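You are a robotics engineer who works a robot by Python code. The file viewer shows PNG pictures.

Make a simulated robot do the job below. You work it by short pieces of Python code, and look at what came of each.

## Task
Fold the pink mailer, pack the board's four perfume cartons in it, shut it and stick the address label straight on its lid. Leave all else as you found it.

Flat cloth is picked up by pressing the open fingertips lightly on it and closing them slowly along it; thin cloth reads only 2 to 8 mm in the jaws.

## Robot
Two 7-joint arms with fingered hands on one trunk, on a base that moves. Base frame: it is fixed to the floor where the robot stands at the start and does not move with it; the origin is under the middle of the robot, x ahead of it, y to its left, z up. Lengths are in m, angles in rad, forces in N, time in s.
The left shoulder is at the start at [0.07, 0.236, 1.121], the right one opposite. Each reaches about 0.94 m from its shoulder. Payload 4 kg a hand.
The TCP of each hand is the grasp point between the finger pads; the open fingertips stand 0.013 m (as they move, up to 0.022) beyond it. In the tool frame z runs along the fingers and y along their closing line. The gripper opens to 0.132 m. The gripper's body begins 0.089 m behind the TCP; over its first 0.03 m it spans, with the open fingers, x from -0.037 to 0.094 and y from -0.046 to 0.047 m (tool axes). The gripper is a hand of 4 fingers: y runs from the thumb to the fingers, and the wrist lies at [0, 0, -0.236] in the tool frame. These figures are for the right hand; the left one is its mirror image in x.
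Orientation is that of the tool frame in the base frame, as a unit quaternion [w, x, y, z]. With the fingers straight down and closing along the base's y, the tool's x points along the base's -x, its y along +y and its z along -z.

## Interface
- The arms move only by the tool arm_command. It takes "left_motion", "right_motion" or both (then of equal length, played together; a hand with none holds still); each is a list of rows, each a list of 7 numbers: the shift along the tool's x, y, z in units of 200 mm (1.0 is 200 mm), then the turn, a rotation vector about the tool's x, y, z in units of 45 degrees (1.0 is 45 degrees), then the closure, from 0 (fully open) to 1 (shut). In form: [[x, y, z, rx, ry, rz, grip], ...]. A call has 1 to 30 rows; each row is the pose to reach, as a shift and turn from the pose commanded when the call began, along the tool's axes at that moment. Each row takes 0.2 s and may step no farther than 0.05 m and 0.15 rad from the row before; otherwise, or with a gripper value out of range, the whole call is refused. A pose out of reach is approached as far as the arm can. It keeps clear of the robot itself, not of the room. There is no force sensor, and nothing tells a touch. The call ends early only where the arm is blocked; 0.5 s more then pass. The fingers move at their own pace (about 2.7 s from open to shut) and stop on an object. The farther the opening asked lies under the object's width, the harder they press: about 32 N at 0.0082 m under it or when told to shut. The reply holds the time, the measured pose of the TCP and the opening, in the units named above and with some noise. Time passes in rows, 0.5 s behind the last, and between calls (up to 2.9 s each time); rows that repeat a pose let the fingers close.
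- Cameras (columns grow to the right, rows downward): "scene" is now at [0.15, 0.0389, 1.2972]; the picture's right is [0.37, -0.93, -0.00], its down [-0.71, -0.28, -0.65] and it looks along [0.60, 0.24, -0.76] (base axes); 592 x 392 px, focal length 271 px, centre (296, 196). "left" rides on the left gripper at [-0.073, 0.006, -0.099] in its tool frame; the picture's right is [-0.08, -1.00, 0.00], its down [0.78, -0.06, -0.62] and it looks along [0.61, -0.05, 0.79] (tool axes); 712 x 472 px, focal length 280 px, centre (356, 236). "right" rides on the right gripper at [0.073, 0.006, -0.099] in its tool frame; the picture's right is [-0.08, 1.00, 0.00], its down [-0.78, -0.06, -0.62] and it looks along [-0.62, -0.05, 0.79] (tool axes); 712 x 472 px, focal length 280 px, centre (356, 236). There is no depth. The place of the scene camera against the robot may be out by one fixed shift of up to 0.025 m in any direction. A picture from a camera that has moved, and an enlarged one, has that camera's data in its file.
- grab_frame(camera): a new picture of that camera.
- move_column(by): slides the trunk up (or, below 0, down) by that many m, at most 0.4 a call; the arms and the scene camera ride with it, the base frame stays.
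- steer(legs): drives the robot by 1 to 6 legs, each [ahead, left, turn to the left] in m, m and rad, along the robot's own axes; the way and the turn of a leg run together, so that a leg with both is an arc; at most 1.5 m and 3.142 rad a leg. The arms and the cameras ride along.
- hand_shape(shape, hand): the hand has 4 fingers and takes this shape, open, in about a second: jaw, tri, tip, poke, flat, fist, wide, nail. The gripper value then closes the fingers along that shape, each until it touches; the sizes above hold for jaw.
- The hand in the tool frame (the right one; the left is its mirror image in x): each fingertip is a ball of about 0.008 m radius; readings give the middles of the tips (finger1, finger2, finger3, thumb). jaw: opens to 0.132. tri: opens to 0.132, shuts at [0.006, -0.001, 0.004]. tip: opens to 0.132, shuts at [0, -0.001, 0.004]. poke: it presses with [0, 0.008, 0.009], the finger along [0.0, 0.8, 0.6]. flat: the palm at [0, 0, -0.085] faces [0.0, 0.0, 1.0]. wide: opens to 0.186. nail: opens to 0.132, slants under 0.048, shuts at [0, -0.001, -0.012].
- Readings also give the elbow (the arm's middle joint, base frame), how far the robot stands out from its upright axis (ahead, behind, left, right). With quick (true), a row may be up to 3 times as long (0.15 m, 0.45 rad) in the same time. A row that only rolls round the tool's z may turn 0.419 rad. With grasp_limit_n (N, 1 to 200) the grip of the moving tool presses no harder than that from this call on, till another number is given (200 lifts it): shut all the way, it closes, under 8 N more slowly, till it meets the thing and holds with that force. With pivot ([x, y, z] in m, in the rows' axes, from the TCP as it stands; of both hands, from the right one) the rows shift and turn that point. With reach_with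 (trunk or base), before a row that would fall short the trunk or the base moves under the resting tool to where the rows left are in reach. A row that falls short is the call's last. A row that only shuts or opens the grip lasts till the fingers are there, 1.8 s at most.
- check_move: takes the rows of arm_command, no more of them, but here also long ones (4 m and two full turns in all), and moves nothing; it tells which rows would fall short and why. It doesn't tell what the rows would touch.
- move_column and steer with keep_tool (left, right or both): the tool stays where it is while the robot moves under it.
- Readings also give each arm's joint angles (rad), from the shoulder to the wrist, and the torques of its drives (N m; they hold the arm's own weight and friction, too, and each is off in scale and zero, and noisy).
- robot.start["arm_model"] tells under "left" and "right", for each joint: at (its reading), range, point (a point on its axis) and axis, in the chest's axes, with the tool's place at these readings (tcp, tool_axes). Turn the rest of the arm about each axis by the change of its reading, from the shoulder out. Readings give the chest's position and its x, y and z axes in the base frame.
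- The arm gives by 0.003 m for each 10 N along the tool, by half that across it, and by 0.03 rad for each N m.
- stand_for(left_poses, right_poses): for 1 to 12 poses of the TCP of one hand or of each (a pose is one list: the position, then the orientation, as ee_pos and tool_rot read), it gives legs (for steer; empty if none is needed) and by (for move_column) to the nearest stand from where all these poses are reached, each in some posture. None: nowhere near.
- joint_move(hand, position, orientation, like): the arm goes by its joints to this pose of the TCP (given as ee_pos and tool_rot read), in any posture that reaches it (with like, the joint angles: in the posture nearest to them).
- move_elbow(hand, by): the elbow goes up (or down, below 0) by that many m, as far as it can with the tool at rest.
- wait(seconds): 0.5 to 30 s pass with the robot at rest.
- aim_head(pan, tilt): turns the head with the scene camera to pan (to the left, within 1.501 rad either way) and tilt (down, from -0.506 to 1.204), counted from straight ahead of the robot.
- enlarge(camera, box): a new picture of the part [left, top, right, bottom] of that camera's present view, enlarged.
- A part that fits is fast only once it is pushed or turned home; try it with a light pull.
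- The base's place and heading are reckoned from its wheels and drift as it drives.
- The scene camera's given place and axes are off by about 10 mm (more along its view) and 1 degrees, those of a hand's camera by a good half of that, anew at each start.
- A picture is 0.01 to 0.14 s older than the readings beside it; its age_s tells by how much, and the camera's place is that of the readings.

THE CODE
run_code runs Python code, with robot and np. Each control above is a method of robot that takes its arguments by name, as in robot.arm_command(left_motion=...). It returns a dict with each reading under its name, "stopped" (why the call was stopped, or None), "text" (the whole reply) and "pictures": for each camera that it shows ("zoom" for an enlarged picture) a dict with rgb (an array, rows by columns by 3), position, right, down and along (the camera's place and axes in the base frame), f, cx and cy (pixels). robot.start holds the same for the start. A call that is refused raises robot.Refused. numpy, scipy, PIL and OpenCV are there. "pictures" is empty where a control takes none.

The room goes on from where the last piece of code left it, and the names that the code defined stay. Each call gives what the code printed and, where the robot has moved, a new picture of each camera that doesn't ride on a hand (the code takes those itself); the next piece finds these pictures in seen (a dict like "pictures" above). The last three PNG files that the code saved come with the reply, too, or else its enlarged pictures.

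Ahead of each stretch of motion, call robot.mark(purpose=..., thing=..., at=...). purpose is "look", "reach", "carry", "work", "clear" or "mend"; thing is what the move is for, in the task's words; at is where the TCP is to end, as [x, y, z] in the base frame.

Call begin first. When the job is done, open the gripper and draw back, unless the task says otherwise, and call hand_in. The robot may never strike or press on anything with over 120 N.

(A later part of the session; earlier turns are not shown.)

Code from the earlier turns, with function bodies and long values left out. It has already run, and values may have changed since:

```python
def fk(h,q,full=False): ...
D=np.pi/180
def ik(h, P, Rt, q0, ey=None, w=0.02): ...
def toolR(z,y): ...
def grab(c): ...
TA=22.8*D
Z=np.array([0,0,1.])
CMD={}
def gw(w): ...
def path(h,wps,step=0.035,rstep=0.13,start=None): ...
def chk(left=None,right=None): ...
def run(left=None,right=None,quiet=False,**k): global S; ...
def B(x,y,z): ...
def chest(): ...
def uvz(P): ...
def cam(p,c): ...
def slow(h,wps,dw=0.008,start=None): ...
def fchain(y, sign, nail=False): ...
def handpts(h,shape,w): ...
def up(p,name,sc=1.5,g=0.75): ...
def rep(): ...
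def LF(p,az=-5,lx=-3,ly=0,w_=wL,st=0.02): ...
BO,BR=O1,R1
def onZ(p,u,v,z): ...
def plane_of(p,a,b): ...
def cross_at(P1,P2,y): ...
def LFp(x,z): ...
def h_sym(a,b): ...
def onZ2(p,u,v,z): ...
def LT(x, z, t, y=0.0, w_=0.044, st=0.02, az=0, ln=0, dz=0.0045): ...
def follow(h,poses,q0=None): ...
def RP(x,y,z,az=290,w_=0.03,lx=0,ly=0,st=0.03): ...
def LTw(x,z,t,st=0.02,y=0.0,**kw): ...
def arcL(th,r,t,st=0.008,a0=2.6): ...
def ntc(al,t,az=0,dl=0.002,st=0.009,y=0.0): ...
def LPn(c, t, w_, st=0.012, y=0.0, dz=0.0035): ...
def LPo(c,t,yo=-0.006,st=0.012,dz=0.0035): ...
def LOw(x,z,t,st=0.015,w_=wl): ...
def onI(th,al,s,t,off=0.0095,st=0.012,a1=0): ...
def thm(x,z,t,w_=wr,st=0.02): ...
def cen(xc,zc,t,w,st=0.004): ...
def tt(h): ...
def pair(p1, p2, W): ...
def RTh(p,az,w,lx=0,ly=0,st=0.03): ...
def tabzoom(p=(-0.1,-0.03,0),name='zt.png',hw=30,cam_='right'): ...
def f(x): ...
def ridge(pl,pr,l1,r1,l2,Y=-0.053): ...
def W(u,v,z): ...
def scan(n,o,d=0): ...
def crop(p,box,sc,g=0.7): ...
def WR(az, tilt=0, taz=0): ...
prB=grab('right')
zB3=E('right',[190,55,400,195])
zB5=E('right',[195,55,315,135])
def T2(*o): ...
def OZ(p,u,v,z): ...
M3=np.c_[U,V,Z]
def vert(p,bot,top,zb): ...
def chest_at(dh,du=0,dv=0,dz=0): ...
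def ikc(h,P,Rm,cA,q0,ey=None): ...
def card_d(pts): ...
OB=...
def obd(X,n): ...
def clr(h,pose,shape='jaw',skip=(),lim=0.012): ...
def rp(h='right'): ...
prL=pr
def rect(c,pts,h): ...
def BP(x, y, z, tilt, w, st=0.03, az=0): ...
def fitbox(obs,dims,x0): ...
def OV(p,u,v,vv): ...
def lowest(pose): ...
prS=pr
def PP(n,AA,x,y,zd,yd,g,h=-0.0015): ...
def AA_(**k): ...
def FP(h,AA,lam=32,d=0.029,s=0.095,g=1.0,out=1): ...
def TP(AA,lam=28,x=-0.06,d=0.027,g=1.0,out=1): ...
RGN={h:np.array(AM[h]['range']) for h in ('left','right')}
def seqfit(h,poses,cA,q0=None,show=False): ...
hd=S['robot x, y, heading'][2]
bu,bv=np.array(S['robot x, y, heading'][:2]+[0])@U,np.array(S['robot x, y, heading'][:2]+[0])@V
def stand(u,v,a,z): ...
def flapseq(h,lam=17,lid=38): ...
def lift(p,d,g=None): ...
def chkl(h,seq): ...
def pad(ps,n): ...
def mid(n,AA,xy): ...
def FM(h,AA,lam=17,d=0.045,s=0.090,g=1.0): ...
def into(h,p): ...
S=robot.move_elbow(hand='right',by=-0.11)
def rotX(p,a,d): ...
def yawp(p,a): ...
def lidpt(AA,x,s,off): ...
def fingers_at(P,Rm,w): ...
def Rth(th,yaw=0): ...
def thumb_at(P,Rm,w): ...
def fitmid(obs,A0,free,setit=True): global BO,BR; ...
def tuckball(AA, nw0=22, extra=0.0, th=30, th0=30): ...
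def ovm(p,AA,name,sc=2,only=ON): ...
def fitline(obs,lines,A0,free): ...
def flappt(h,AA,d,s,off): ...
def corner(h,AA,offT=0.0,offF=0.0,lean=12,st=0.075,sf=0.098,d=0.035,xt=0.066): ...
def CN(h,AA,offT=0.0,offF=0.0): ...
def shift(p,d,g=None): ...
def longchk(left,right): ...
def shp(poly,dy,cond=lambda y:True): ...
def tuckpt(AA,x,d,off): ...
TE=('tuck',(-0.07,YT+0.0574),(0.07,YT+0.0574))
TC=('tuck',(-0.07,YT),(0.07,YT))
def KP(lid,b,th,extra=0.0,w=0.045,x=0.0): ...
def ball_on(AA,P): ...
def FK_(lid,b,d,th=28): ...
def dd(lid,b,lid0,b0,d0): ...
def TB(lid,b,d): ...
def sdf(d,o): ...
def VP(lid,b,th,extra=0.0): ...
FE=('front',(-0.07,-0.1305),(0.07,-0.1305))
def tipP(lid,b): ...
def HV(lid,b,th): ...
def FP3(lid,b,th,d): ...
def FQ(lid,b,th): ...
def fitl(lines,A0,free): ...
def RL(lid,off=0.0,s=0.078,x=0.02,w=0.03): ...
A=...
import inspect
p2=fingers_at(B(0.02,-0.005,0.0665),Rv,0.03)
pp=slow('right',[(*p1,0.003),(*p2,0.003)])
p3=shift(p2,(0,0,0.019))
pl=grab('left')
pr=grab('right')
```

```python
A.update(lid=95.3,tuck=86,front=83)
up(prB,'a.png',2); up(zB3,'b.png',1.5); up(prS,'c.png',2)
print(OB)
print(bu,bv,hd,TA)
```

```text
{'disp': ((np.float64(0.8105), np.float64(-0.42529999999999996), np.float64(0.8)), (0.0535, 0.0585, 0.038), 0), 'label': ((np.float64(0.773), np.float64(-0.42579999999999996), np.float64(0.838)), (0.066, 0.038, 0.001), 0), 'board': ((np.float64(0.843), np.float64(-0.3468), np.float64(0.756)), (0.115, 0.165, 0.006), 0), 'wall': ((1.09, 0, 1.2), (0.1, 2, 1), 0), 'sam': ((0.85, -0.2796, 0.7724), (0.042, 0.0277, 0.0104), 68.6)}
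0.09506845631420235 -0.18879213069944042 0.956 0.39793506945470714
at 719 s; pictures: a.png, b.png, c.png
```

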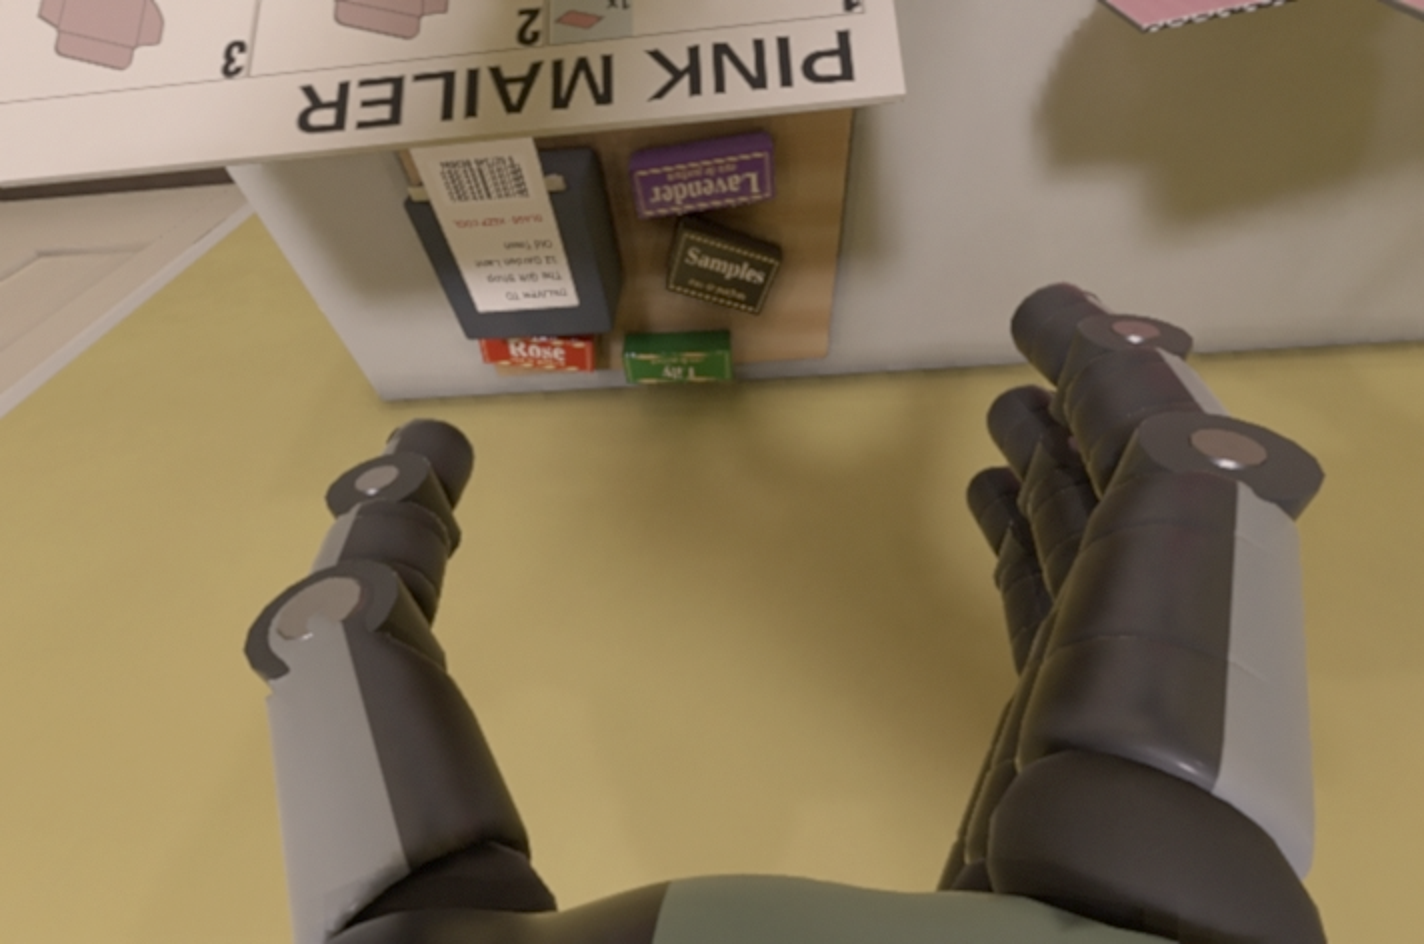

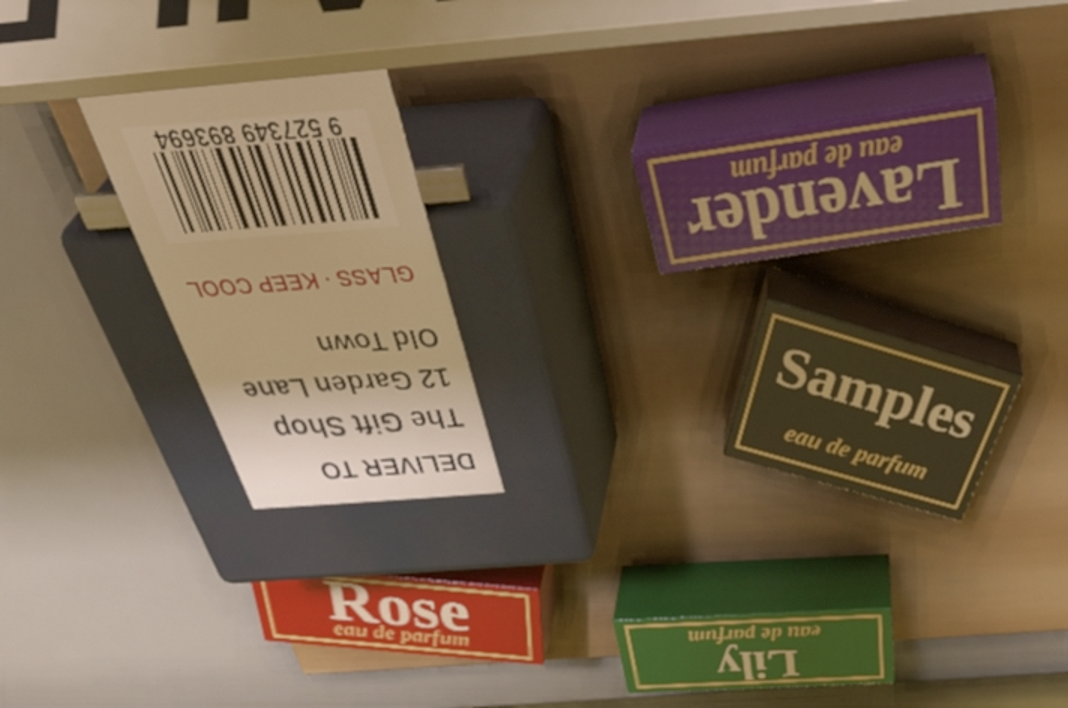

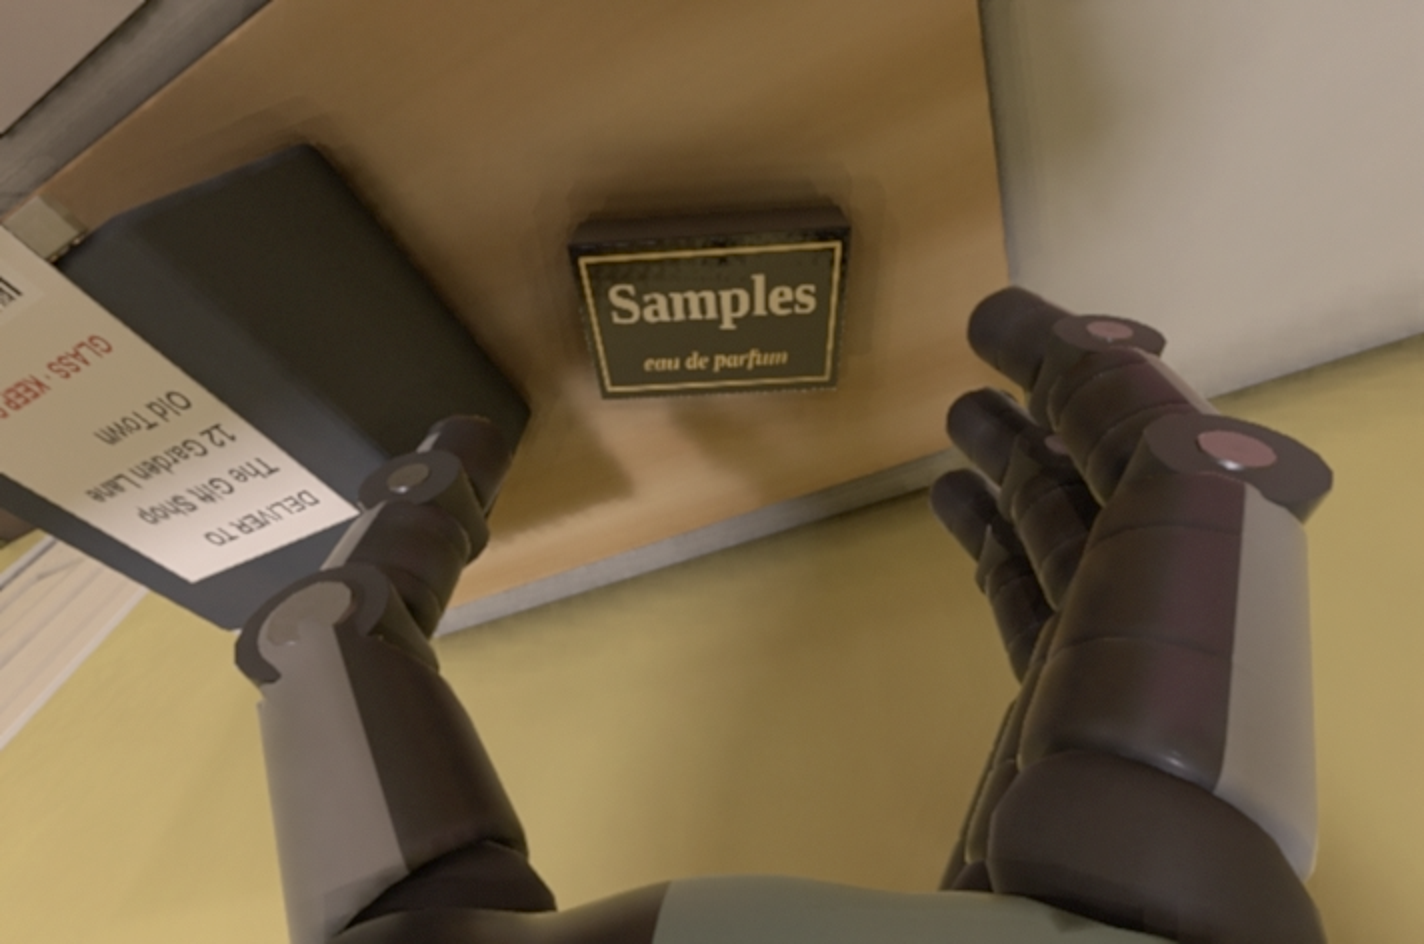

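```python
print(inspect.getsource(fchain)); print(RGN['left'].round(2).tolist()); print(RGN['right'].round(2).tolist())
for w in (0,0.02,0.04): print(w,np.round(fchain(w/2+0.0102,-1),4).tolist(),np.round(fchain(w/2+0.0082,1),4).tolist())
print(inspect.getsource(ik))
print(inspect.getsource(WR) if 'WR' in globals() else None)
print({k:v for k,v in S.items() if k not in('pictures','text')})
up(prL,'a.png',2); up(zB5,'b.png',1.5)
```

```text
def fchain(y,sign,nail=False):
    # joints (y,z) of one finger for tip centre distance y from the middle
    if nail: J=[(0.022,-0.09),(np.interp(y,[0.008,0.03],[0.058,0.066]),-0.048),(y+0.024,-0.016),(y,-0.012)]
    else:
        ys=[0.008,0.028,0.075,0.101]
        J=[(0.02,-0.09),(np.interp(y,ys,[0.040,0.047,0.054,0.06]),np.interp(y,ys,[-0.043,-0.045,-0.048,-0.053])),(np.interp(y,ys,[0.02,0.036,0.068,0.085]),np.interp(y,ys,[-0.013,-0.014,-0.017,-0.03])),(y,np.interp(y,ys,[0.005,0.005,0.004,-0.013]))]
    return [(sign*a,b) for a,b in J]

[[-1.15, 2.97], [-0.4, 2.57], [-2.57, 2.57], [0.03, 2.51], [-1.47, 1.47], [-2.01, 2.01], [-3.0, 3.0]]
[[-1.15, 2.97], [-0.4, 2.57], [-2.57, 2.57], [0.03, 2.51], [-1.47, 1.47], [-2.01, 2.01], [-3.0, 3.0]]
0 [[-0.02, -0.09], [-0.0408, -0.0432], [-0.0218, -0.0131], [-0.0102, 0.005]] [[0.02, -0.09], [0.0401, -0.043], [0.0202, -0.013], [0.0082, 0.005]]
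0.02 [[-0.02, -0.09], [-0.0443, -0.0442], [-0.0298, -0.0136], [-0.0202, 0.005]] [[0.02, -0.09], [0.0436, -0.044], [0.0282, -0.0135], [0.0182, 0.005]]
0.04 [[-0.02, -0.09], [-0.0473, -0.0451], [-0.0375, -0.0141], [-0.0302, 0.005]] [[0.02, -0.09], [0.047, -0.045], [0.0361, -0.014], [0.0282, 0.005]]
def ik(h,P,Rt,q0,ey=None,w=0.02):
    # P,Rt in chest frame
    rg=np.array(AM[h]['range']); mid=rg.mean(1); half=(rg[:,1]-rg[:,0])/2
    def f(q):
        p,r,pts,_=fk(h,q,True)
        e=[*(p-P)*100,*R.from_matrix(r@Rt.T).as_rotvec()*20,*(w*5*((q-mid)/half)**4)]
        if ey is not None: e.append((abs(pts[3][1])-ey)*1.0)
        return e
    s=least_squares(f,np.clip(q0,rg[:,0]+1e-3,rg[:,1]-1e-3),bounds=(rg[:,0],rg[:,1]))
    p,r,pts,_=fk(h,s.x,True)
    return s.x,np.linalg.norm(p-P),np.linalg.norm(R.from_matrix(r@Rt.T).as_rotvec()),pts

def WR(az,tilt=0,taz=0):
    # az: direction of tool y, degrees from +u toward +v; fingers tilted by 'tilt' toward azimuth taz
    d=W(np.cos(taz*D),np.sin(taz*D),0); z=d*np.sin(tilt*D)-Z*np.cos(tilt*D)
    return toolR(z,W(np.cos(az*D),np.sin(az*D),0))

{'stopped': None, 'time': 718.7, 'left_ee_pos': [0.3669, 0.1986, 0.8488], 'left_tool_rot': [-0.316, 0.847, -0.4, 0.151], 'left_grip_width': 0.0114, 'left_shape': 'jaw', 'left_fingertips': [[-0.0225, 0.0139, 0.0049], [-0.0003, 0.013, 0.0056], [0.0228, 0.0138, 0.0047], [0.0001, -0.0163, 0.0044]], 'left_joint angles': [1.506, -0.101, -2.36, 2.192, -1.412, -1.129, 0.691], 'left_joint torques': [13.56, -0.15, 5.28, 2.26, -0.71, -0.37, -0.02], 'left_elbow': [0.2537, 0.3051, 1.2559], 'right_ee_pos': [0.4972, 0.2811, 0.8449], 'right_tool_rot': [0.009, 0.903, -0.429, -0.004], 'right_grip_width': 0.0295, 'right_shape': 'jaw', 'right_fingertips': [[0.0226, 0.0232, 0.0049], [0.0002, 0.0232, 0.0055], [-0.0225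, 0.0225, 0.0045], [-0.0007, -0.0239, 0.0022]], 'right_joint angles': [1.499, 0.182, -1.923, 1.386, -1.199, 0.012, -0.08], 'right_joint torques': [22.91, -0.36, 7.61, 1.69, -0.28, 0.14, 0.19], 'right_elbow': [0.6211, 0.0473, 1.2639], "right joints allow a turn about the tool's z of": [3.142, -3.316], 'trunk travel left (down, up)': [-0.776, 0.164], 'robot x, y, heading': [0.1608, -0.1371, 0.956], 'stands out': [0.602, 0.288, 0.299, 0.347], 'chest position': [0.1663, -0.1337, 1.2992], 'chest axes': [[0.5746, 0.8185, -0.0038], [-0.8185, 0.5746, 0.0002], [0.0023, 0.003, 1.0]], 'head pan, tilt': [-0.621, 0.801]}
at 719 s; pictures: a.png, b.png
```

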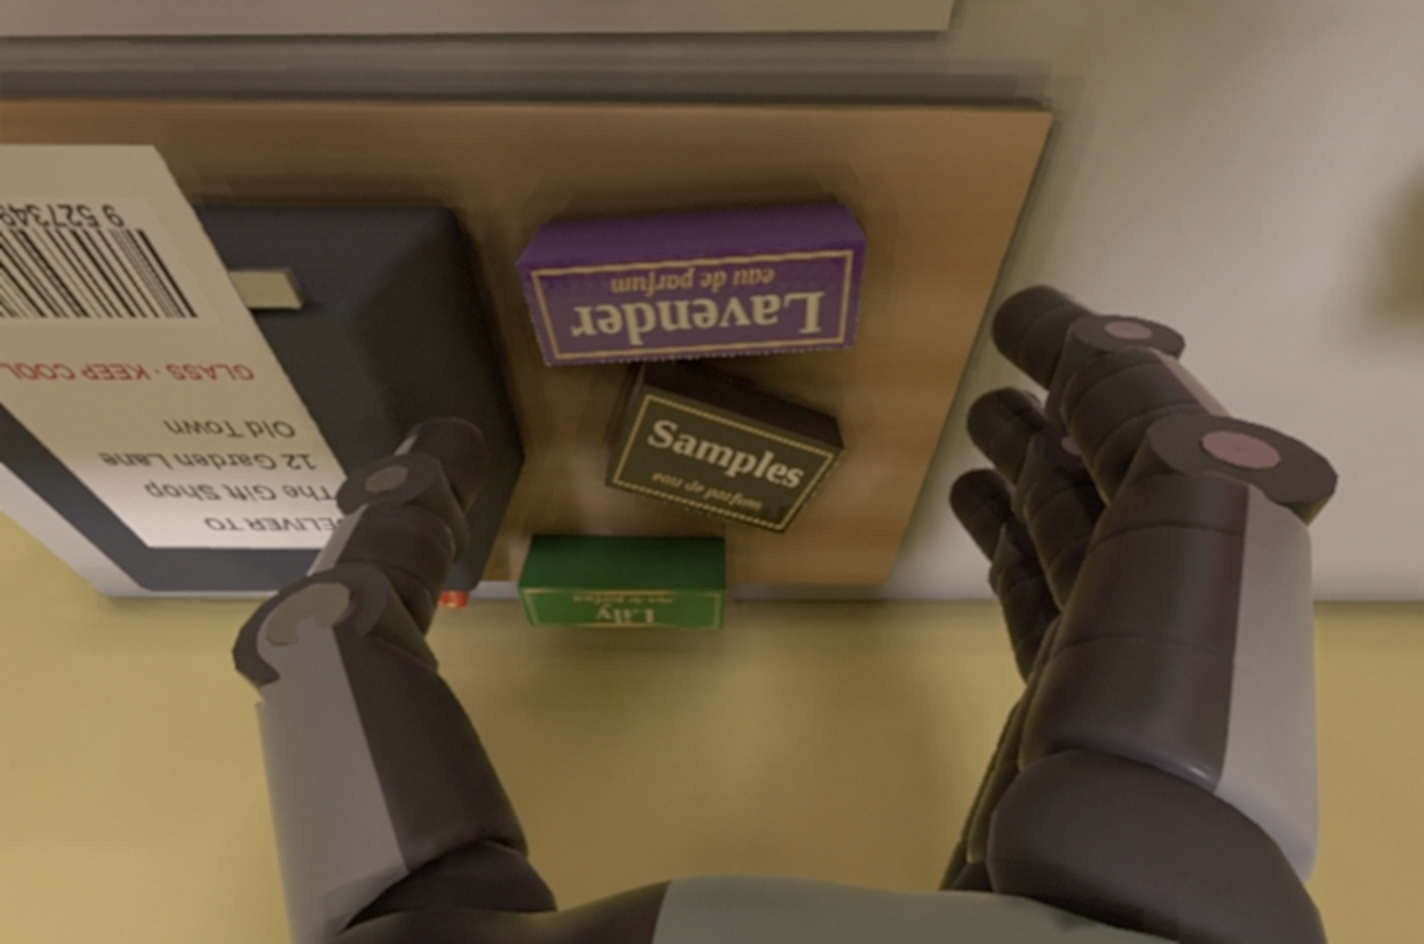

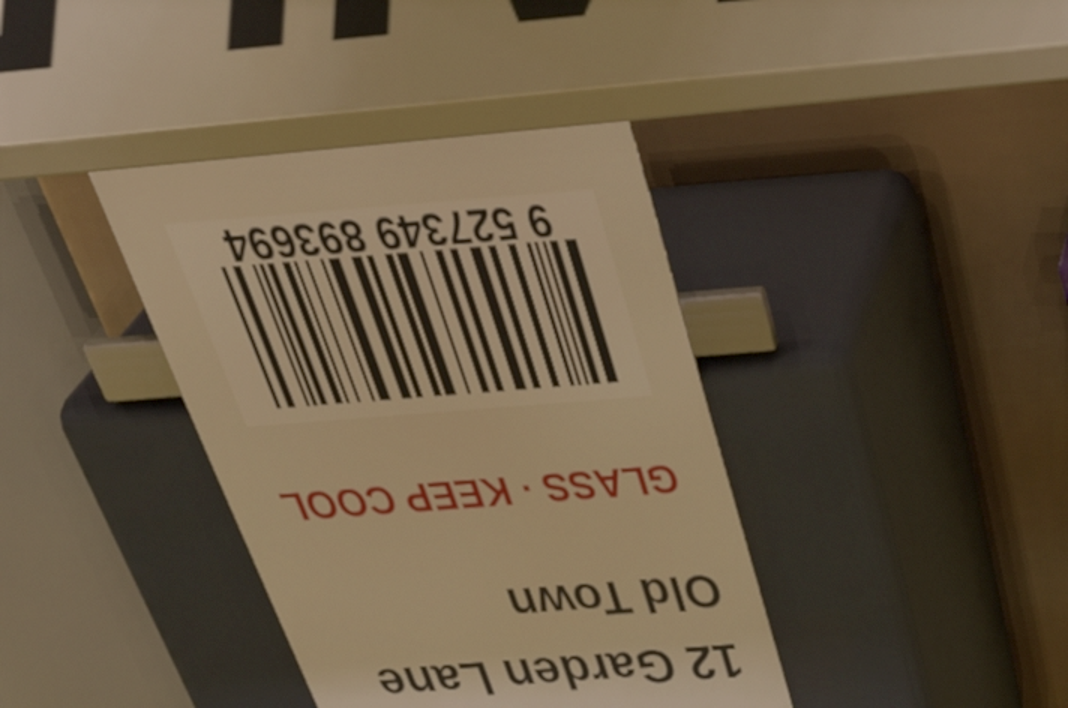

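```python
_hp=handpts
def handpts2(h,shape,w):
    if shape!='tip': return _hp(h,shape,w)
    Pj,Rj,Nj=_hp(h,'jaw',w); Pn,Rn,Nn=_hp(h,'nail',w)
    k=np.array([n[:2] in('f1','f3') for n in Nj]); Pj=Pj.copy(); Pj[k]=Pn[k]; return Pj,Rj,Nj
handpts=handpts2
OB.pop('sam',None); OB['label']=((0.7785,-0.4245,0.839),(0.0565,0.038,0.0005),0); OB['bar']=((0.7495,-0.4245,0.834),(0.0048,0.052,0.004),0)
OB['table']=((0.69,-0.05,0.70),(0.295,0.6,0.0503),0); OB['foot']=((0.615,-0.426,0.752),(0.096,0.22,0.003),0)
def strut_d(X):
    a=np.array([0.70,0.754]); n=np.array([1,0.29]); n/=np.linalg.norm(n)
    d1=(X[:,[0,2]]-a)@n; return np.hypot(np.maximum(d1,0),np.maximum(np.abs(X[:,1]+0.301)-0.003,0))
def clr2(h,pose,shape='tip',skip=('label',),lim=0.02):
    P,Rr,N=handpts(h,shape,(1-pose[2])*0.132); X=(pose[0]+P@pose[1].T)@M3; out=clr(h,pose,shape,skip,lim)
    d=strut_d(X)-Rr; i=d.argmin()
    if d[i]<lim: out.append(('strut',N[i],round(d[i]*1000)))
    return out
Uv,Vv=W(1,0,0),W(0,1,0)
def RG(rho,psi,th,L=None):
    L=Uv if L is None else L; Wd=np.cross(L,Z)
    y0=Z*np.cos(rho*D)+L*np.sin(rho*D); x0=L*np.cos(rho*D)-Z*np.sin(rho*D)
    z=Wd*np.cos(psi*D)-x0*np.sin(psi*D)
    return toolR(z*np.cos(th*D)-y0*np.sin(th*D), y0*np.cos(th*D)+z*np.sin(th*D))
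def pinch_at(P,Rm,w): return (P-Rm@np.array([0,-0.001,0.0045]),Rm,gw(w))
PG=W(0.7315,-0.400,0.840)
for rho,psi,th in [(0,10,0),(20,10,0),(20,15,0),(20,15,8),(25,12,5),(25,20,8),(30,10,5),(30,15,5),(15,20,8)]:
    p=pinch_at(PG,RG(rho,psi,th),0.03); p0=pinch_at(PG,RG(rho,psi,th),0.0)
    print(rho,psi,th,'wr',uvz(p[0]-0.236*p[1][:,2]),clr2('left',p,lim=0.025),'|',clr2('left',p0,lim=0.008))
```

```text
0 10 0 wr [ 0.773 -0.163  0.841] [('disp', 'th1', 8), ('board', 'th0', 20), ('bar', 'th2', 9), ('strut', 'cam', -1)] | [('disp', 'th1', 8), ('bar', 'th2', 3), ('strut', 'cam', -1)]
20 10 0 wr [ 0.771 -0.163  0.827] [('disp', 'th1', 22), ('board', 'wrist', 17), ('bar', 'th2', 15), ('strut', 'cam', 3)] | [('bar', 'th2', 6), ('strut', 'cam', 3)]
20 15 0 wr [ 0.79  -0.168  0.82 ] [('disp', 'th1', 19), ('board', 'wrist', 9), ('bar', 'th2', 15), ('table', 'wrist', 19), ('strut', 'cam', 11)] | [('bar', 'th2', 6)]
20 15 8 wr [ 0.801 -0.17   0.851] [('disp', 'th1', 17), ('board', 'th0', 25), ('bar', 'th2', 14), ('strut', 'cam', 16)] | [('bar', 'th1', 5)]
25 12 5 wr [ 0.786 -0.166  0.839] [('disp', 'f2_2', 21), ('board', 'th0', 24), ('bar', 'th2', 16), ('strut', 'cam', 12)] | [('bar', 'f2_2', 6)]
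25 20 8 wr [ 0.82  -0.176  0.837] [('disp', 'th1', 16), ('board', 'th0', 23), ('bar', 'th2', 16)] | [('bar', 'th1', 6)]
30 10 5 wr [ 0.778 -0.164  0.838] [('disp', 'f2_2', 19), ('bar', 'f2_2', 15), ('strut', 'cam', 12)] | [('bar', 'f2_2', 5)]
30 15 5 wr [ 0.796 -0.169  0.828] [('disp', 'f2_2', 19), ('board', 'wrist', 17), ('bar', 'f2_2', 15), ('strut', 'cam', 21)] | [('bar', 'f2_2', 5)]
15 20 8 wr [ 0.819 -0.176  0.852] [('disp', 'th1', 10), ('board', 'th0', 24), ('bar', 'th2', 13), ('strut', 'cam', 23)] | [('bar', 'th1', 3)]
at 719 s; pictures: none, as the robot has not moved
```

```python
Yb=BR[:,1]; Xb=BR[:,0]
gG=pinch_at(PG,RG(25,18,6),0.03)
gPre=lift(gG,0.10)
gPeel=pinch_at(PG+W(0.055,0,0.11),RG(55,18,6),0)
gMid=pinch_at(W(0.74,-0.10,0.97),RG(55,18,6),0)
gPl=pinch_at(B(-0.026,-0.02,0.115),RG(55,18,6,Yb),0)
gPl2=lift(gPl,0.07)
rPr=fingers_at(B(0.015,0.05,0.07),BR@toolR((-0.3,-0.1,-1),(-1,0,0)),0.03)
rPr2=fingers_at(B(0.0,-0.045,0.07),BR@toolR((0,0,-1),(0,-1,0)),0.03)
import itertools
res=[]
for u_,v_,a_,z_ in itertools.product((0.10,),(-0.25,-0.19,-0.12,-0.05),(-25,-15,-5,5),(1.05,1.15,1.25)):
    cA=stand(u_,v_,a_,z_)
    best=None
    for q0 in ([1.3,0.6,-1.5,1.3,0,0.5,0],[1.3,0.6,-1.5,1.3,-1.2,-1.0,1.5],[1.3,0.6,-1.5,1.3,1.0,1.0,-1.5]):
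        w1,e1,ev,q=seqfit('left',[gPre,gG,gPeel,gMid,gPl,gPl2],cA,np.array(q0))
        if best is None or (e1-w1*0.05)<best[0]: best=(e1-w1*0.05,w1,e1,ev,q)
    w2,e2,ev2,q2=seqfit('right',[rPr,rPr2],cA)
    _,w1,e1,ev,q=best
    res.append((u_,v_,a_,z_,w1,e1,ev[:,1].max(),w2,e2))
    print(u_,v_,a_,z_,'L margin %.2f err %.3f elbow v max %.2f'%(w1,e1,ev[:,1].max()),'elb@grasp',ev[1],'| R %.2f %.3f'%(w2,e2),ev2[0])
```

```text
0.1 -0.25 -25 1.05 L margin 0.05 err 0.000 elbow v max 0.28 elb@grasp [0.558 0.056 0.913] | R 0.00 1.594 [ 0.412 -0.476  1.084]
0.1 -0.25 -25 1.15 L margin 0.00 err 0.230 elbow v max 0.27 elb@grasp [0.56  0.015 0.987] | R 0.00 1.538 [ 0.405 -0.473  1.071]
0.1 -0.25 -25 1.25 L margin 0.00 err 0.181 elbow v max 0.25 elb@grasp [ 0.548 -0.054  1.049] | R 0.00 1.393 [ 0.364 -0.454  1.075]
0.1 -0.25 -15 1.05 L margin 0.08 err 0.000 elbow v max 0.30 elb@grasp [0.546 0.034 0.926] | R 0.00 1.175 [ 0.443 -0.418  1.112]
0.1 -0.25 -15 1.15 L margin 0.07 err 0.000 elbow v max 0.29 elb@grasp [ 0.542 -0.011  0.999] | R 0.00 1.174 [ 0.446 -0.419  1.113]
0.1 -0.25 -15 1.25 L margin 0.00 err 0.237 elbow v max 0.26 elb@grasp [ 0.508 -0.105  1.05 ] | R 0.00 1.114 [ 0.421 -0.412  1.122]
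0.1 -0.25 -5 1.05 L margin 0.17 err 0.000 elbow v max 0.32 elb@grasp [0.523 0.002 0.945] | R 0.00 0.783 [ 0.461 -0.356  1.137]
0.1 -0.25 -5 1.15 L margin 0.12 err 0.122 elbow v max 0.31 elb@grasp [ 0.496 -0.094  0.994] | R 0.00 0.798 [ 0.473 -0.357  1.148]
0.1 -0.25 -5 1.25 L margin 0.00 err 0.451 elbow v max 0.27 elb@grasp [ 0.476 -0.092  1.059] | R 0.00 0.792 [ 0.46  -0.355  1.162]
0.1 -0.25 5 1.05 L margin 0.14 err 0.151 elbow v max 0.32 elb@grasp [ 0.475 -0.089  0.944] | R 0.00 0.420 [ 0.468 -0.296  1.16 ]
0.1 -0.25 5 1.15 L margin 0.12 err 0.371 elbow v max 0.31 elb@grasp [ 0.459 -0.086  1.002] | R 0.00 0.430 [ 0.486 -0.293  1.182]
0.1 -0.25 5 1.25 L margin 0.00 err 0.684 elbow v max 0.27 elb@grasp [ 0.44  -0.083  1.067] | R 0.00 0.451 [ 0.484 -0.293  1.206]
0.1 -0.19 -25 1.05 L margin 0.00 err 0.066 elbow v max 0.34 elb@grasp [0.571 0.071 0.907] | R 0.00 1.202 [ 0.408 -0.415  1.111]
0.1 -0.19 -25 1.15 L margin 0.00 err 0.049 elbow v max 0.32 elb@grasp [0.567 0.029 0.982] | R 0.00 1.193 [ 0.411 -0.416  1.103]
0.1 -0.19 -25 1.25 L margin 0.07 err 0.067 elbow v max 0.30 elb@grasp [ 0.54  -0.063  1.045] | R 0.00 1.082 [ 0.381 -0.402  1.106]
0.1 -0.19 -15 1.05 L margin 0.00 err 0.187 elbow v max 0.36 elb@grasp [0.554 0.046 0.925] | R 0.00 0.815 [ 0.437 -0.357  1.134]
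0.1 -0.19 -15 1.15 L margin 0.18 err 0.000 elbow v max 0.35 elb@grasp [0.542 0.001 0.995] | R 0.00 0.833 [ 0.448 -0.359  1.137]
0.1 -0.19 -15 1.25 L margin 0.13 err 0.268 elbow v max 0.33 elb@grasp [ 0.503 -0.073  1.053] | R 0.00 0.804 [ 0.431 -0.354  1.147]
0.1 -0.19 -5 1.05 L margin 0.33 err 0.000 elbow v max 0.38 elb@grasp [0.523 0.012 0.943] | R 0.00 0.453 [ 0.455 -0.297  1.157]
0.1 -0.19 -5 1.15 L margin 0.14 err 0.166 elbow v max 0.36 elb@grasp [ 0.489 -0.064  0.997] | R 0.00 0.472 [ 0.473 -0.297  1.169]
0.1 -0.19 -5 1.25 L margin 0.14 err 0.491 elbow v max 0.34 elb@grasp [ 0.47  -0.059  1.062] | R 0.00 0.478 [ 0.466 -0.296  1.186]
0.1 -0.19 5 1.05 L margin 0.10 err 0.254 elbow v max 0.38 elb@grasp [ 0.467 -0.058  0.946] | R 0.00 0.111 [ 0.492 -0.275  1.157]
0.1 -0.19 5 1.15 L margin 0.11 err 0.426 elbow v max 0.36 elb@grasp [ 0.452 -0.053  1.005] | R 0.00 0.118 [ 0.506 -0.268  1.182]
0.1 -0.19 5 1.25 L margin 0.13 err 0.730 elbow v max 0.33 elb@grasp [ 0.434 -0.05   1.071] | R 0.00 0.143 [ 0.494 -0.248  1.206]
0.1 -0.12 -25 1.05 L margin 0.00 err 0.438 elbow v max 0.39 elb@grasp [0.581 0.081 0.907] | R 0.00 0.784 [ 0.403 -0.343  1.136]
0.1 -0.12 -25 1.15 L margin 0.00 err 0.260 elbow v max 0.40 elb@grasp [0.57  0.037 0.985] | R 0.00 0.807 [ 0.413 -0.347  1.133]
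0.1 -0.12 -25 1.25 L margin 0.14 err 0.133 elbow v max 0.37 elb@grasp [ 0.526 -0.052  1.05 ] | R 0.00 0.761 [ 0.395 -0.338  1.138]
0.1 -0.12 -15 1.05 L margin 0.25 err 0.000 elbow v max 0.42 elb@grasp [0.556 0.053 0.932] | R 0.00 0.431 [ 0.431 -0.286  1.157]
0.1 -0.12 -15 1.15 L margin 0.15 err 0.046 elbow v max 0.41 elb@grasp [ 0.516 -0.038  0.994] | R 0.00 0.457 [ 0.449 -0.29   1.161]
0.1 -0.12 -15 1.25 L margin 0.14 err 0.346 elbow v max 0.39 elb@grasp [ 0.495 -0.034  1.059] | R 0.00 0.451 [ 0.439 -0.287  1.173]
0.1 -0.12 -5 1.05 L margin 0.14 err 0.135 elbow v max 0.43 elb@grasp [ 0.496 -0.029  0.943] | R 0.00 0.094 [ 0.464 -0.257  1.163]
0.1 -0.12 -5 1.15 L margin 0.14 err 0.312 elbow v max 0.43 elb@grasp [ 0.48  -0.025  1.002] | R 0.00 0.109 [ 0.48  -0.251  1.186]
0.1 -0.12 -5 1.25 L margin 0.14 err 0.587 elbow v max 0.40 elb@grasp [ 0.461 -0.02   1.068] | R 0.00 0.124 [ 0.472 -0.231  1.209]
0.1 -0.12 5 1.05 L margin 0.01 err 0.415 elbow v max 0.44 elb@grasp [ 0.457 -0.018  0.949] | R 0.14 0.000 [ 0.514 -0.281  1.168]
0.1 -0.12 5 1.15 L margin 0.02 err 0.586 elbow v max 0.43 elb@grasp [ 0.442 -0.014  1.01 ] | R 0.12 0.000 [ 0.532 -0.276  1.192]
0.1 -0.12 5 1.25 L margin 0.04 err 0.841 elbow v max 0.39 elb@grasp [ 0.425 -0.01   1.076] | R 0.10 0.000 [ 0.529 -0.263  1.209]
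0.1 -0.05 -25 1.05 L margin 0.19 err 0.000 elbow v max 0.44 elb@grasp [0.583 0.082 0.918] | R 0.00 0.407 [ 0.397 -0.271  1.156]
0.1 -0.05 -25 1.15 L margin 0.24 err 0.000 elbow v max 0.45 elb@grasp [0.556 0.029 0.99 ] | R 0.00 0.441 [ 0.414 -0.278  1.156]
0.1 -0.05 -25 1.25 L margin 0.14 err 0.286 elbow v max 0.43 elb@grasp [ 0.516 -0.012  1.057] | R 0.00 0.426 [ 0.403 -0.272  1.165]
0.1 -0.05 -15 1.05 L margin 0.15 err 0.055 elbow v max 0.49 elb@grasp [0.54 0.04 0.94] | R 0.00 0.077 [ 0.429 -0.227  1.168]
0.1 -0.05 -15 1.15 L margin 0.14 err 0.236 elbow v max 0.47 elb@grasp [ 0.503 -0.001  1.   ] | R 0.00 0.100 [ 0.447 -0.224  1.19 ]
0.1 -0.05 -15 1.25 L margin 0.14 err 0.531 elbow v max 0.45 elb@grasp [0.485 0.006 1.066] | R 0.00 0.109 [ 0.445 -0.22   1.2  ]
0.1 -0.05 -5 1.05 L margin 0.08 err 0.339 elbow v max 0.49 elb@grasp [0.482 0.01  0.948] | R 0.14 0.000 [ 0.477 -0.259  1.172]
0.1 -0.05 -5 1.15 L margin 0.09 err 0.514 elbow v max 0.49 elb@grasp [0.468 0.015 1.008] | R 0.11 0.000 [ 0.496 -0.256  1.195]
0.1 -0.05 -5 1.25 L margin 0.10 err 0.792 elbow v max 0.46 elb@grasp [0.45  0.021 1.074] | R 0.09 0.000 [ 0.495 -0.243  1.212]
0.1 -0.05 5 1.05 L margin 0.00 err 0.648 elbow v max 0.50 elb@grasp [0.456 0.05  0.951] | R 0.33 0.000 [ 0.519 -0.28   1.176]
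0.1 -0.05 5 1.15 L margin 0.00 err 0.813 elbow v max 0.49 elb@grasp [0.44  0.049 1.012] | R 0.31 0.000 [ 0.539 -0.276  1.199]
0.1 -0.05 5 1.25 L margin 0.00 err 1.070 elbow v max 0.45 elb@grasp [0.421 0.048 1.079] | R 0.29 0.000 [ 0.541 -0.265  1.216]
at 719 s; pictures: none, as the robot has not moved
```

```python
for a_,z_ in [(-15,1.12),(-18,1.12),(-18,1.14),(-22,1.14),(-22,1.17),(-26,1.17)]:
    cA=stand(bu,bv,a_,z_)
    for q0 in ([1.3,0.6,-1.5,1.3,0,0.5,0],[1.3,0.6,-1.5,1.3,-1.2,-1.0,1.5],[1.3,0.6,-1.5,1.3,1.0,1.0,-1.5]):
        q,ep,er,pts=ikc('left',gG[0],gG[1],cA,q0)
        print(a_,z_,np.round(q,2),'%.4f'%ep,uvz(pts[3]))
print('place')
for a_,z_ in [(8,1.13),(12,1.13),(16,1.13),(20,1.13)]:
    cA=stand(bu,bv,a_,z_)
    for q0 in ([1.3,0.6,-1.5,1.3,0,0.5,0],[1.3,0.6,-1.5,1.3,-1.2,-1.0,1.5],[1.3,0.6,-1.5,1.3,1.0,1.0,-1.5]):
        q,ep,er,pts=ikc('left',gPl[0],gPl[1],cA,q0)
        print(a_,z_,np.round(q,2),'%.4f'%ep,uvz(pts[3]))
    seqfit('right',[rPr,rPr2],cA,show=True)
```

```text
-15 1.12 [ 1.13  0.31 -1.42  0.71 -0.41  1.23  1.21] 0.0000 [0.543 0.012 0.978]
-15 1.12 [ 1.13  0.31 -1.42  0.71 -0.41  1.23  1.21] 0.0000 [0.543 0.012 0.978]
-15 1.12 [ 1.14  0.04 -2.57  0.03  1.47  0.66 -3.  ] 0.0197 [ 0.518 -0.065  0.95 ]
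-18 1.12 [ 1.09  0.4  -1.32  0.78 -0.55  1.18  1.09] 0.0000 [0.552 0.019 0.974]
-18 1.12 [ 1.09  0.4  -1.32  0.78 -0.55  1.18  1.09] 0.0000 [0.552 0.019 0.974]
-18 1.12 [ 1.13  0.08 -2.57  0.03  1.47  0.64 -3.  ] 0.0268 [ 0.528 -0.071  0.949]
-18 1.14 [ 1.08  0.37 -1.39  0.72 -0.44  1.22  1.15] 0.0000 [0.549 0.01  0.988]
-18 1.14 [ 1.08  0.37 -1.39  0.72 -0.44  1.22  1.15] 0.0000 [0.549 0.01  0.988]
-18 1.14 [ 1.11  0.09 -2.57  0.03  1.47  0.65 -3.  ] 0.0227 [ 0.524 -0.069  0.961]
-22 1.14 [ 1.03  0.48 -1.26  0.82 -0.58  1.16  1.04] 0.0000 [0.559 0.021 0.982]
-22 1.14 [ 1.03  0.48 -1.26  0.82 -0.58  1.16  1.04] 0.0000 [0.559 0.021 0.982]
-22 1.14 [ 1.1   0.15 -2.57  0.03  1.47  0.63 -3.  ] 0.0338 [ 0.537 -0.078  0.96 ]
-22 1.17 [ 1.02  0.44 -1.36  0.72 -0.43  1.24  1.11] 0.0000 [0.556 0.006 1.004]
-22 1.17 [ 1.02  0.44 -1.36  0.72 -0.43  1.24  1.11] 0.0000 [0.556 0.006 1.004]
-22 1.17 [ 1.06  0.16 -2.57  0.03  1.47  0.62 -3.  ] 0.0259 [ 0.531 -0.073  0.979]
-26 1.17 [ 0.96  0.55 -1.23  0.81 -0.56  1.18  1.  ] 0.0000 [0.565 0.015 0.999]
-26 1.17 [ 0.96  0.55 -1.23  0.81 -0.56  1.18  1.  ] 0.0000 [0.565 0.015 0.999]
-26 1.17 [ 1.05  0.22 -2.57  0.03  1.47  0.6  -3.  ] 0.0370 [ 0.544 -0.082  0.978]
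place
8 1.13 [ 0.73  1.11 -1.15  1.42 -0.66  1.47  1.41] 0.0000 [0.22  0.365 1.005]
8 1.13 [ 0.73  1.11 -1.15  1.42 -0.66  1.47  1.41] 0.0000 [0.22  0.365 1.005]
8 1.13 [ 0.66  0.9  -1.32  1.15  1.47  1.66 -3.  ] 0.0031 [0.249 0.323 0.945]
[ 1.75 -0.19 -1.94  1.07 -1.04  0.55  1.25] err 0.0000 0.000 elb [ 0.517 -0.276  1.179] wr [ 0.643 -0.003  1.047]
[ 1.69 -0.4  -1.7   1.05 -1.47  0.19 -0.26] err 0.0005 0.004 elb [ 0.48  -0.209  1.164] wr [0.523 0.072 1.065]
12 1.13 [ 0.87  1.02 -1.29  1.37 -0.65  1.48  1.43] 0.0000 [0.218 0.362 1.003]
12 1.13 [ 0.87  1.02 -1.29  1.37 -0.65  1.48  1.43] 0.0000 [0.218 0.362 1.003]
12 1.13 [ 0.76  0.82 -1.44  1.11  1.47  1.64 -3.  ] 0.0014 [0.245 0.321 0.946]
[ 1.75 -0.07 -1.93  1.18 -1.03  0.5   1.3 ] err 0.0000 0.000 elb [ 0.539 -0.283  1.182] wr [ 0.643 -0.003  1.047]
[ 1.91 -0.34 -1.98  1.27 -1.15  0.46 -0.01] err 0.0000 0.000 elb [ 0.485 -0.204  1.223] wr [0.523 0.073 1.065]
16 1.13 [ 0.97  0.92 -1.39  1.32 -0.62  1.49  1.45] 0.0000 [0.217 0.357 1.002]
16 1.13 [ 0.97  0.92 -1.39  1.32 -0.62  1.49  1.45] 0.0000 [0.217 0.357 1.002]
16 1.13 [ 0.83  0.74 -1.5   1.06  1.45  1.64 -3.  ] 0.0000 [0.239 0.315 0.944]
[ 1.76  0.05 -1.92  1.28 -1.03  0.45  1.35] err 0.0000 0.000 elb [ 0.558 -0.289  1.184] wr [ 0.643 -0.003  1.047]
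[ 1.92 -0.24 -2.    1.36 -1.13  0.43  0.06] err 0.0000 0.000 elb [ 0.503 -0.203  1.231] wr [0.523 0.073 1.065]
20 1.13 [ 1.04  0.82 -1.48  1.26 -0.58  1.52  1.49] 0.0000 [0.214 0.351 1.002]
20 1.13 [ 1.04  0.82 -1.48  1.26 -0.58  1.52  1.49] 0.0000 [0.214 0.351 1.002]
20 1.13 [ 0.84  0.64 -1.45  1.    1.38  1.71 -3.  ] 0.0000 [0.231 0.302 0.934]
[ 1.76  0.16 -1.92  1.38 -1.02  0.41  1.39] err 0.0000 0.000 elb [ 0.577 -0.294  1.186] wr [ 0.643 -0.003  1.047]
[ 1.93 -0.15 -2.02  1.45 -1.11  0.41  0.12] err 0.0000 0.000 elb [ 0.52  -0.201  1.238] wr [0.523 0.073 1.065]
at 719 s; pictures: none, as the robot has not moved
```

```python
Rr_=CMD['right'][1]; Rl_=CMD['left'][1]
print(uvz(CMD['right'][0]),uvz(CMD['left'][0]))
pR=path('right',[(W(0.555,0.03,0.92),None,None,0.03),(W(0.51,-0.10,1.03),None,None,0.045),(W(0.47,-0.29,1.10),None,None,0.045)])
pL=path('left',[(W(0.425,0.05,0.89),None,None,0.012),(W(0.49,0.09,0.98),Rth(30),None,0.017)])
print(len(pR),len(pL)); chk(pL,pR)
cA=chest()
w,e,ev,qL1=seqfit('left',pL,cA); print(w,e,ev[-1],qL1.round(2))
w,e,ev,qR1=seqfit('right',pR,cA); print(w,e,ev[-1],qR1.round(2))
gRdy=pinch_at(W(0.56,0.0,1.12),RG(25,18,6),0.03)
for a_ in (32,15,0,-22):
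    q,ep,er,pts=ikc('left',gRdy[0],gRdy[1],stand(bu,bv,a_,1.30),[1.0,0.5,-1.3,1.0,-0.5,1.2,1.1]); print(a_,q.round(2),round(ep,4),uvz(pts[3]))
    if a_==32: qRdy=q
for f in np.linspace(0,1,9):
    q=qL1+(qRdy-qL1)*f; p,r,pts,_=fk('left',q,True); print(uvz(cA[0]+cA[1]@p),'elb',uvz(cA[0]+cA[1]@pts[3]),'wr',uvz(cA[0]+cA[1]@pts[5]))
```

```text
[0.567 0.065 0.843] [0.415 0.041 0.85 ]
12 11
right hand would fall short: row 10, 11, 12 (row 10: joint 4, 5 at its end (1 is at the shoulder); short by 0.032 m and 0.0 rad; the last pose is in reach with the trunk moved by -0.15 m; with reach_with the robot looks for a place from which the rows are in reach)
left fingertips at the last pose, as now bent (base frame): [[0.393, 0.285, 0.968], [0.409, 0.268, 0.968], [0.422, 0.249, 0.968], [0.428, 0.283, 0.984]]
right fingertips at the last pose, as now bent (base frame): [[0.541, -0.117, 1.096], [0.526, -0.099, 1.096], [0.512, -0.081, 1.096], [0.563, -0.069, 1.097]]
0.11345593156270173 0.00040192983660184247 [0.271 0.286 1.39 ] [ 1.88  0.3  -2.04  2.21 -1.1  -0.5  -0.  ]
4.440892098500626e-16 0.4733460636406839 [ 0.54  -0.554  1.424] [ 2.53  1.15 -2.19  2.51 -1.47  0.62 -0.03]
32 [ 1.39  0.2  -1.81  0.93 -0.03  1.71  1.63] 0.0 [0.299 0.261 1.23 ]
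15 [ 1.4   0.68 -1.71  1.3  -0.57  1.54  1.14] 0.0 [0.328 0.317 1.248]
0 [ 1.23  1.11 -1.48  1.54 -0.74  1.44  1.01] 0.0 [0.34  0.341 1.242]
-22 [-0.74  1.36  0.56  1.7  -1.14  1.42  0.66] 0.0 [0.359 0.325 1.241]
[0.49 0.09 0.98] elb [0.271 0.286 1.39 ] wr [0.377 0.057 1.185]
[0.496 0.045 0.953] elb [0.278 0.285 1.371] wr [0.423 0.056 1.177]
[ 0.509 -0.006  0.948] elb [0.284 0.283 1.351] wr [0.468 0.061 1.171]
[ 0.528 -0.051  0.965] elb [0.29  0.281 1.331] wr [0.51  0.074 1.165]
[ 0.55  -0.081  0.998] elb [0.294 0.278 1.311] wr [0.549 0.093 1.158]
[ 0.568 -0.089  1.038] elb [0.297 0.275 1.29 ] wr [0.582 0.119 1.15 ]
[ 0.579 -0.075  1.077] elb [0.299 0.271 1.27 ] wr [0.609 0.15  1.14 ]
[ 0.577 -0.043  1.106] elb [0.3   0.266 1.249] wr [0.628 0.187 1.127]
[0.562 0.004 1.12 ] elb [0.3   0.26  1.229] wr [0.638 0.227 1.112]
at 719 s; pictures: scene
```

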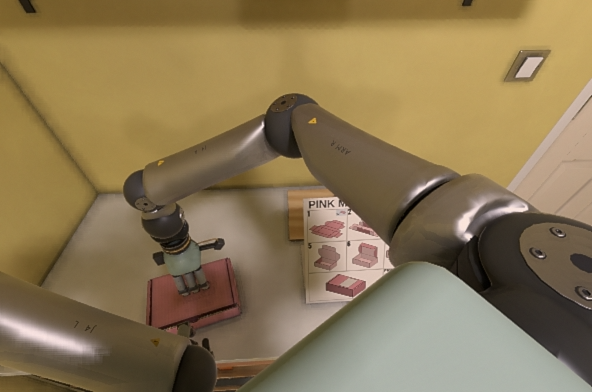

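```python
pR=path('right',[(W(0.56,0.045,0.92),None,None,0.03),(W(0.555,-0.05,1.04),None,None,0.045),(W(0.555,-0.17,1.11),None,None,0.04)])
pL=path('left',[(W(0.425,0.05,0.89),None,None,0.014),(W(0.49,0.12,0.98),Rth(30),None,0.02)])
print(len(pR),len(pL)); chk(pL,pR)
w,e,ev,qL1=seqfit('left',pL,cA); print(w,e,ev[-1],qL1.round(2))
w,e,ev,qR1=seqfit('right',pR,cA); print(w,e,ev[-1],qR1.round(2))
gRdy=pinch_at(W(0.55,0.06,1.11),RG(25,18,10),0.03)
q=[1.39,0.2,-1.81,0.93,-0.03,1.71,1.63]
for a_ in (32,22,12,2,-10,-22):
    q,ep,er,pts=ikc('left',gRdy[0],gRdy[1],stand(bu,bv,a_,1.30),q); print(a_,q.round(2),round(ep,4),uvz(pts[3]))
    if a_==32: qRdy=q
for f in np.linspace(0,1,9):
    q=qL1+(qRdy-qL1)*f; p,r,pts,_=fk('left',q,True); print(uvz(cA[0]+cA[1]@p),'elb',uvz(cA[0]+cA[1]@pts[3]),'wr',uvz(cA[0]+cA[1]@pts[5]))
```

```text
11 11
every row is in reach
left fingertips at the last pose, as now bent (base frame): [[0.382, 0.313, 0.968], [0.397, 0.296, 0.968], [0.411, 0.277, 0.968], [0.416, 0.311, 0.984]]
right fingertips at the last pose, as now bent (base frame): [[0.573, 0.027, 1.106], [0.558, 0.044, 1.106], [0.543, 0.062, 1.106], [0.594, 0.074, 1.107]]
0.11345593156270173 0.00040192983660184247 [0.243 0.315 1.374] [ 1.84  0.42 -2.01  2.2  -1.09 -0.51 -0.13]
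0.21402438037657223 5.4830753189721816e-05 [ 0.563 -0.454  1.482] [ 2.43  0.81 -2.17  2.3  -1.25  0.48  0.09]
32 [ 1.42  0.22 -1.89  0.82  0.05  1.86  1.65] 0.0 [0.295 0.268 1.237]
22 [ 1.46  0.55 -1.91  1.11  0.03  1.72  1.6 ] 0.0 [0.303 0.314 1.254]
12 [ 1.52  0.83 -1.96  1.32 -0.16  1.64  1.4 ] 0.0 [0.316 0.339 1.275]
2 [ 1.59  1.08 -1.99  1.45 -0.59  1.61  0.99] 0.0 [0.337 0.346 1.291]
-10 [ 1.79  1.36 -2.19  1.54 -0.94  1.6   0.64] 0.0 [0.362 0.34  1.304]
-22 [ 0.83  1.76 -1.38  1.68 -0.5   1.63  0.93] 0.0 [0.357 0.33  1.33 ]
[0.49 0.12 0.98] elb [0.243 0.315 1.374] wr [0.377 0.087 1.185]
[0.501 0.077 0.952] elb [0.253 0.311 1.358] wr [0.426 0.092 1.175]
[0.52  0.03  0.947] elb [0.262 0.307 1.341] wr [0.472 0.104 1.167]
[ 0.544 -0.01   0.965] elb [0.27  0.302 1.324] wr [0.516 0.122 1.159]
[ 0.568 -0.033  0.998] elb [0.277 0.296 1.307] wr [0.554 0.147 1.151]
[ 0.584 -0.035  1.037] elb [0.283 0.29  1.29 ] wr [0.586 0.176 1.143]
[ 0.588 -0.017  1.074] elb [0.288 0.283 1.272] wr [0.611 0.21  1.135]
[0.577 0.017 1.1  ] elb [0.292 0.276 1.254] wr [0.627 0.247 1.126]
[0.552 0.064 1.11 ] elb [0.295 0.268 1.236] wr [0.635 0.285 1.117]
at 719 s; pictures: scene
```

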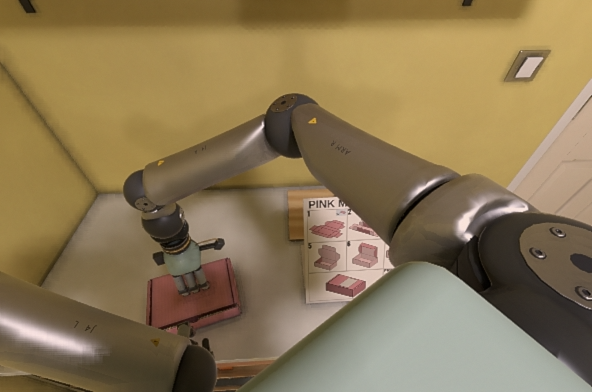

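```python
robot.mark(purpose='clear',thing='pink mailer',at=pR[-1][0].tolist())
run(pL,pR)
pl=grab('left'); pr=grab('right'); up(pl,'l.png',2); up(pr,'r.png',2)
```

```text
t 722.0 chest [0.1645, -0.1337, 1.2971]
left box [-0.0553 -0.0415  0.2261] err(box)mm [-0.8 -1.3 -0.6] rot [ 0.     0.001 -0.001] w 0.0114 elb uvz [0.245 0.299 1.405]
   q [1.948, 0.367, -2.126, 2.218, -0.99, -0.478, -0.093] tq [16.13, 0.77, 7.16, -1.36, 0.16, -0.34, -0.08]
right box [ 0.2412 -0.0631  0.3576] err(box)mm [-0.9 -3.5  0.9] rot [ 0. -0.  0.] w 0.0296 elb uvz [ 0.562 -0.456  1.473]
   q [2.405, 0.833, -2.119, 2.313, -1.285, 0.48, 0.098] tq [12.67, -4.76, 6.8, -2.07, -0.1, 0.07, 0.31]
at 722 s; pictures: scene, l.png, r.png
```

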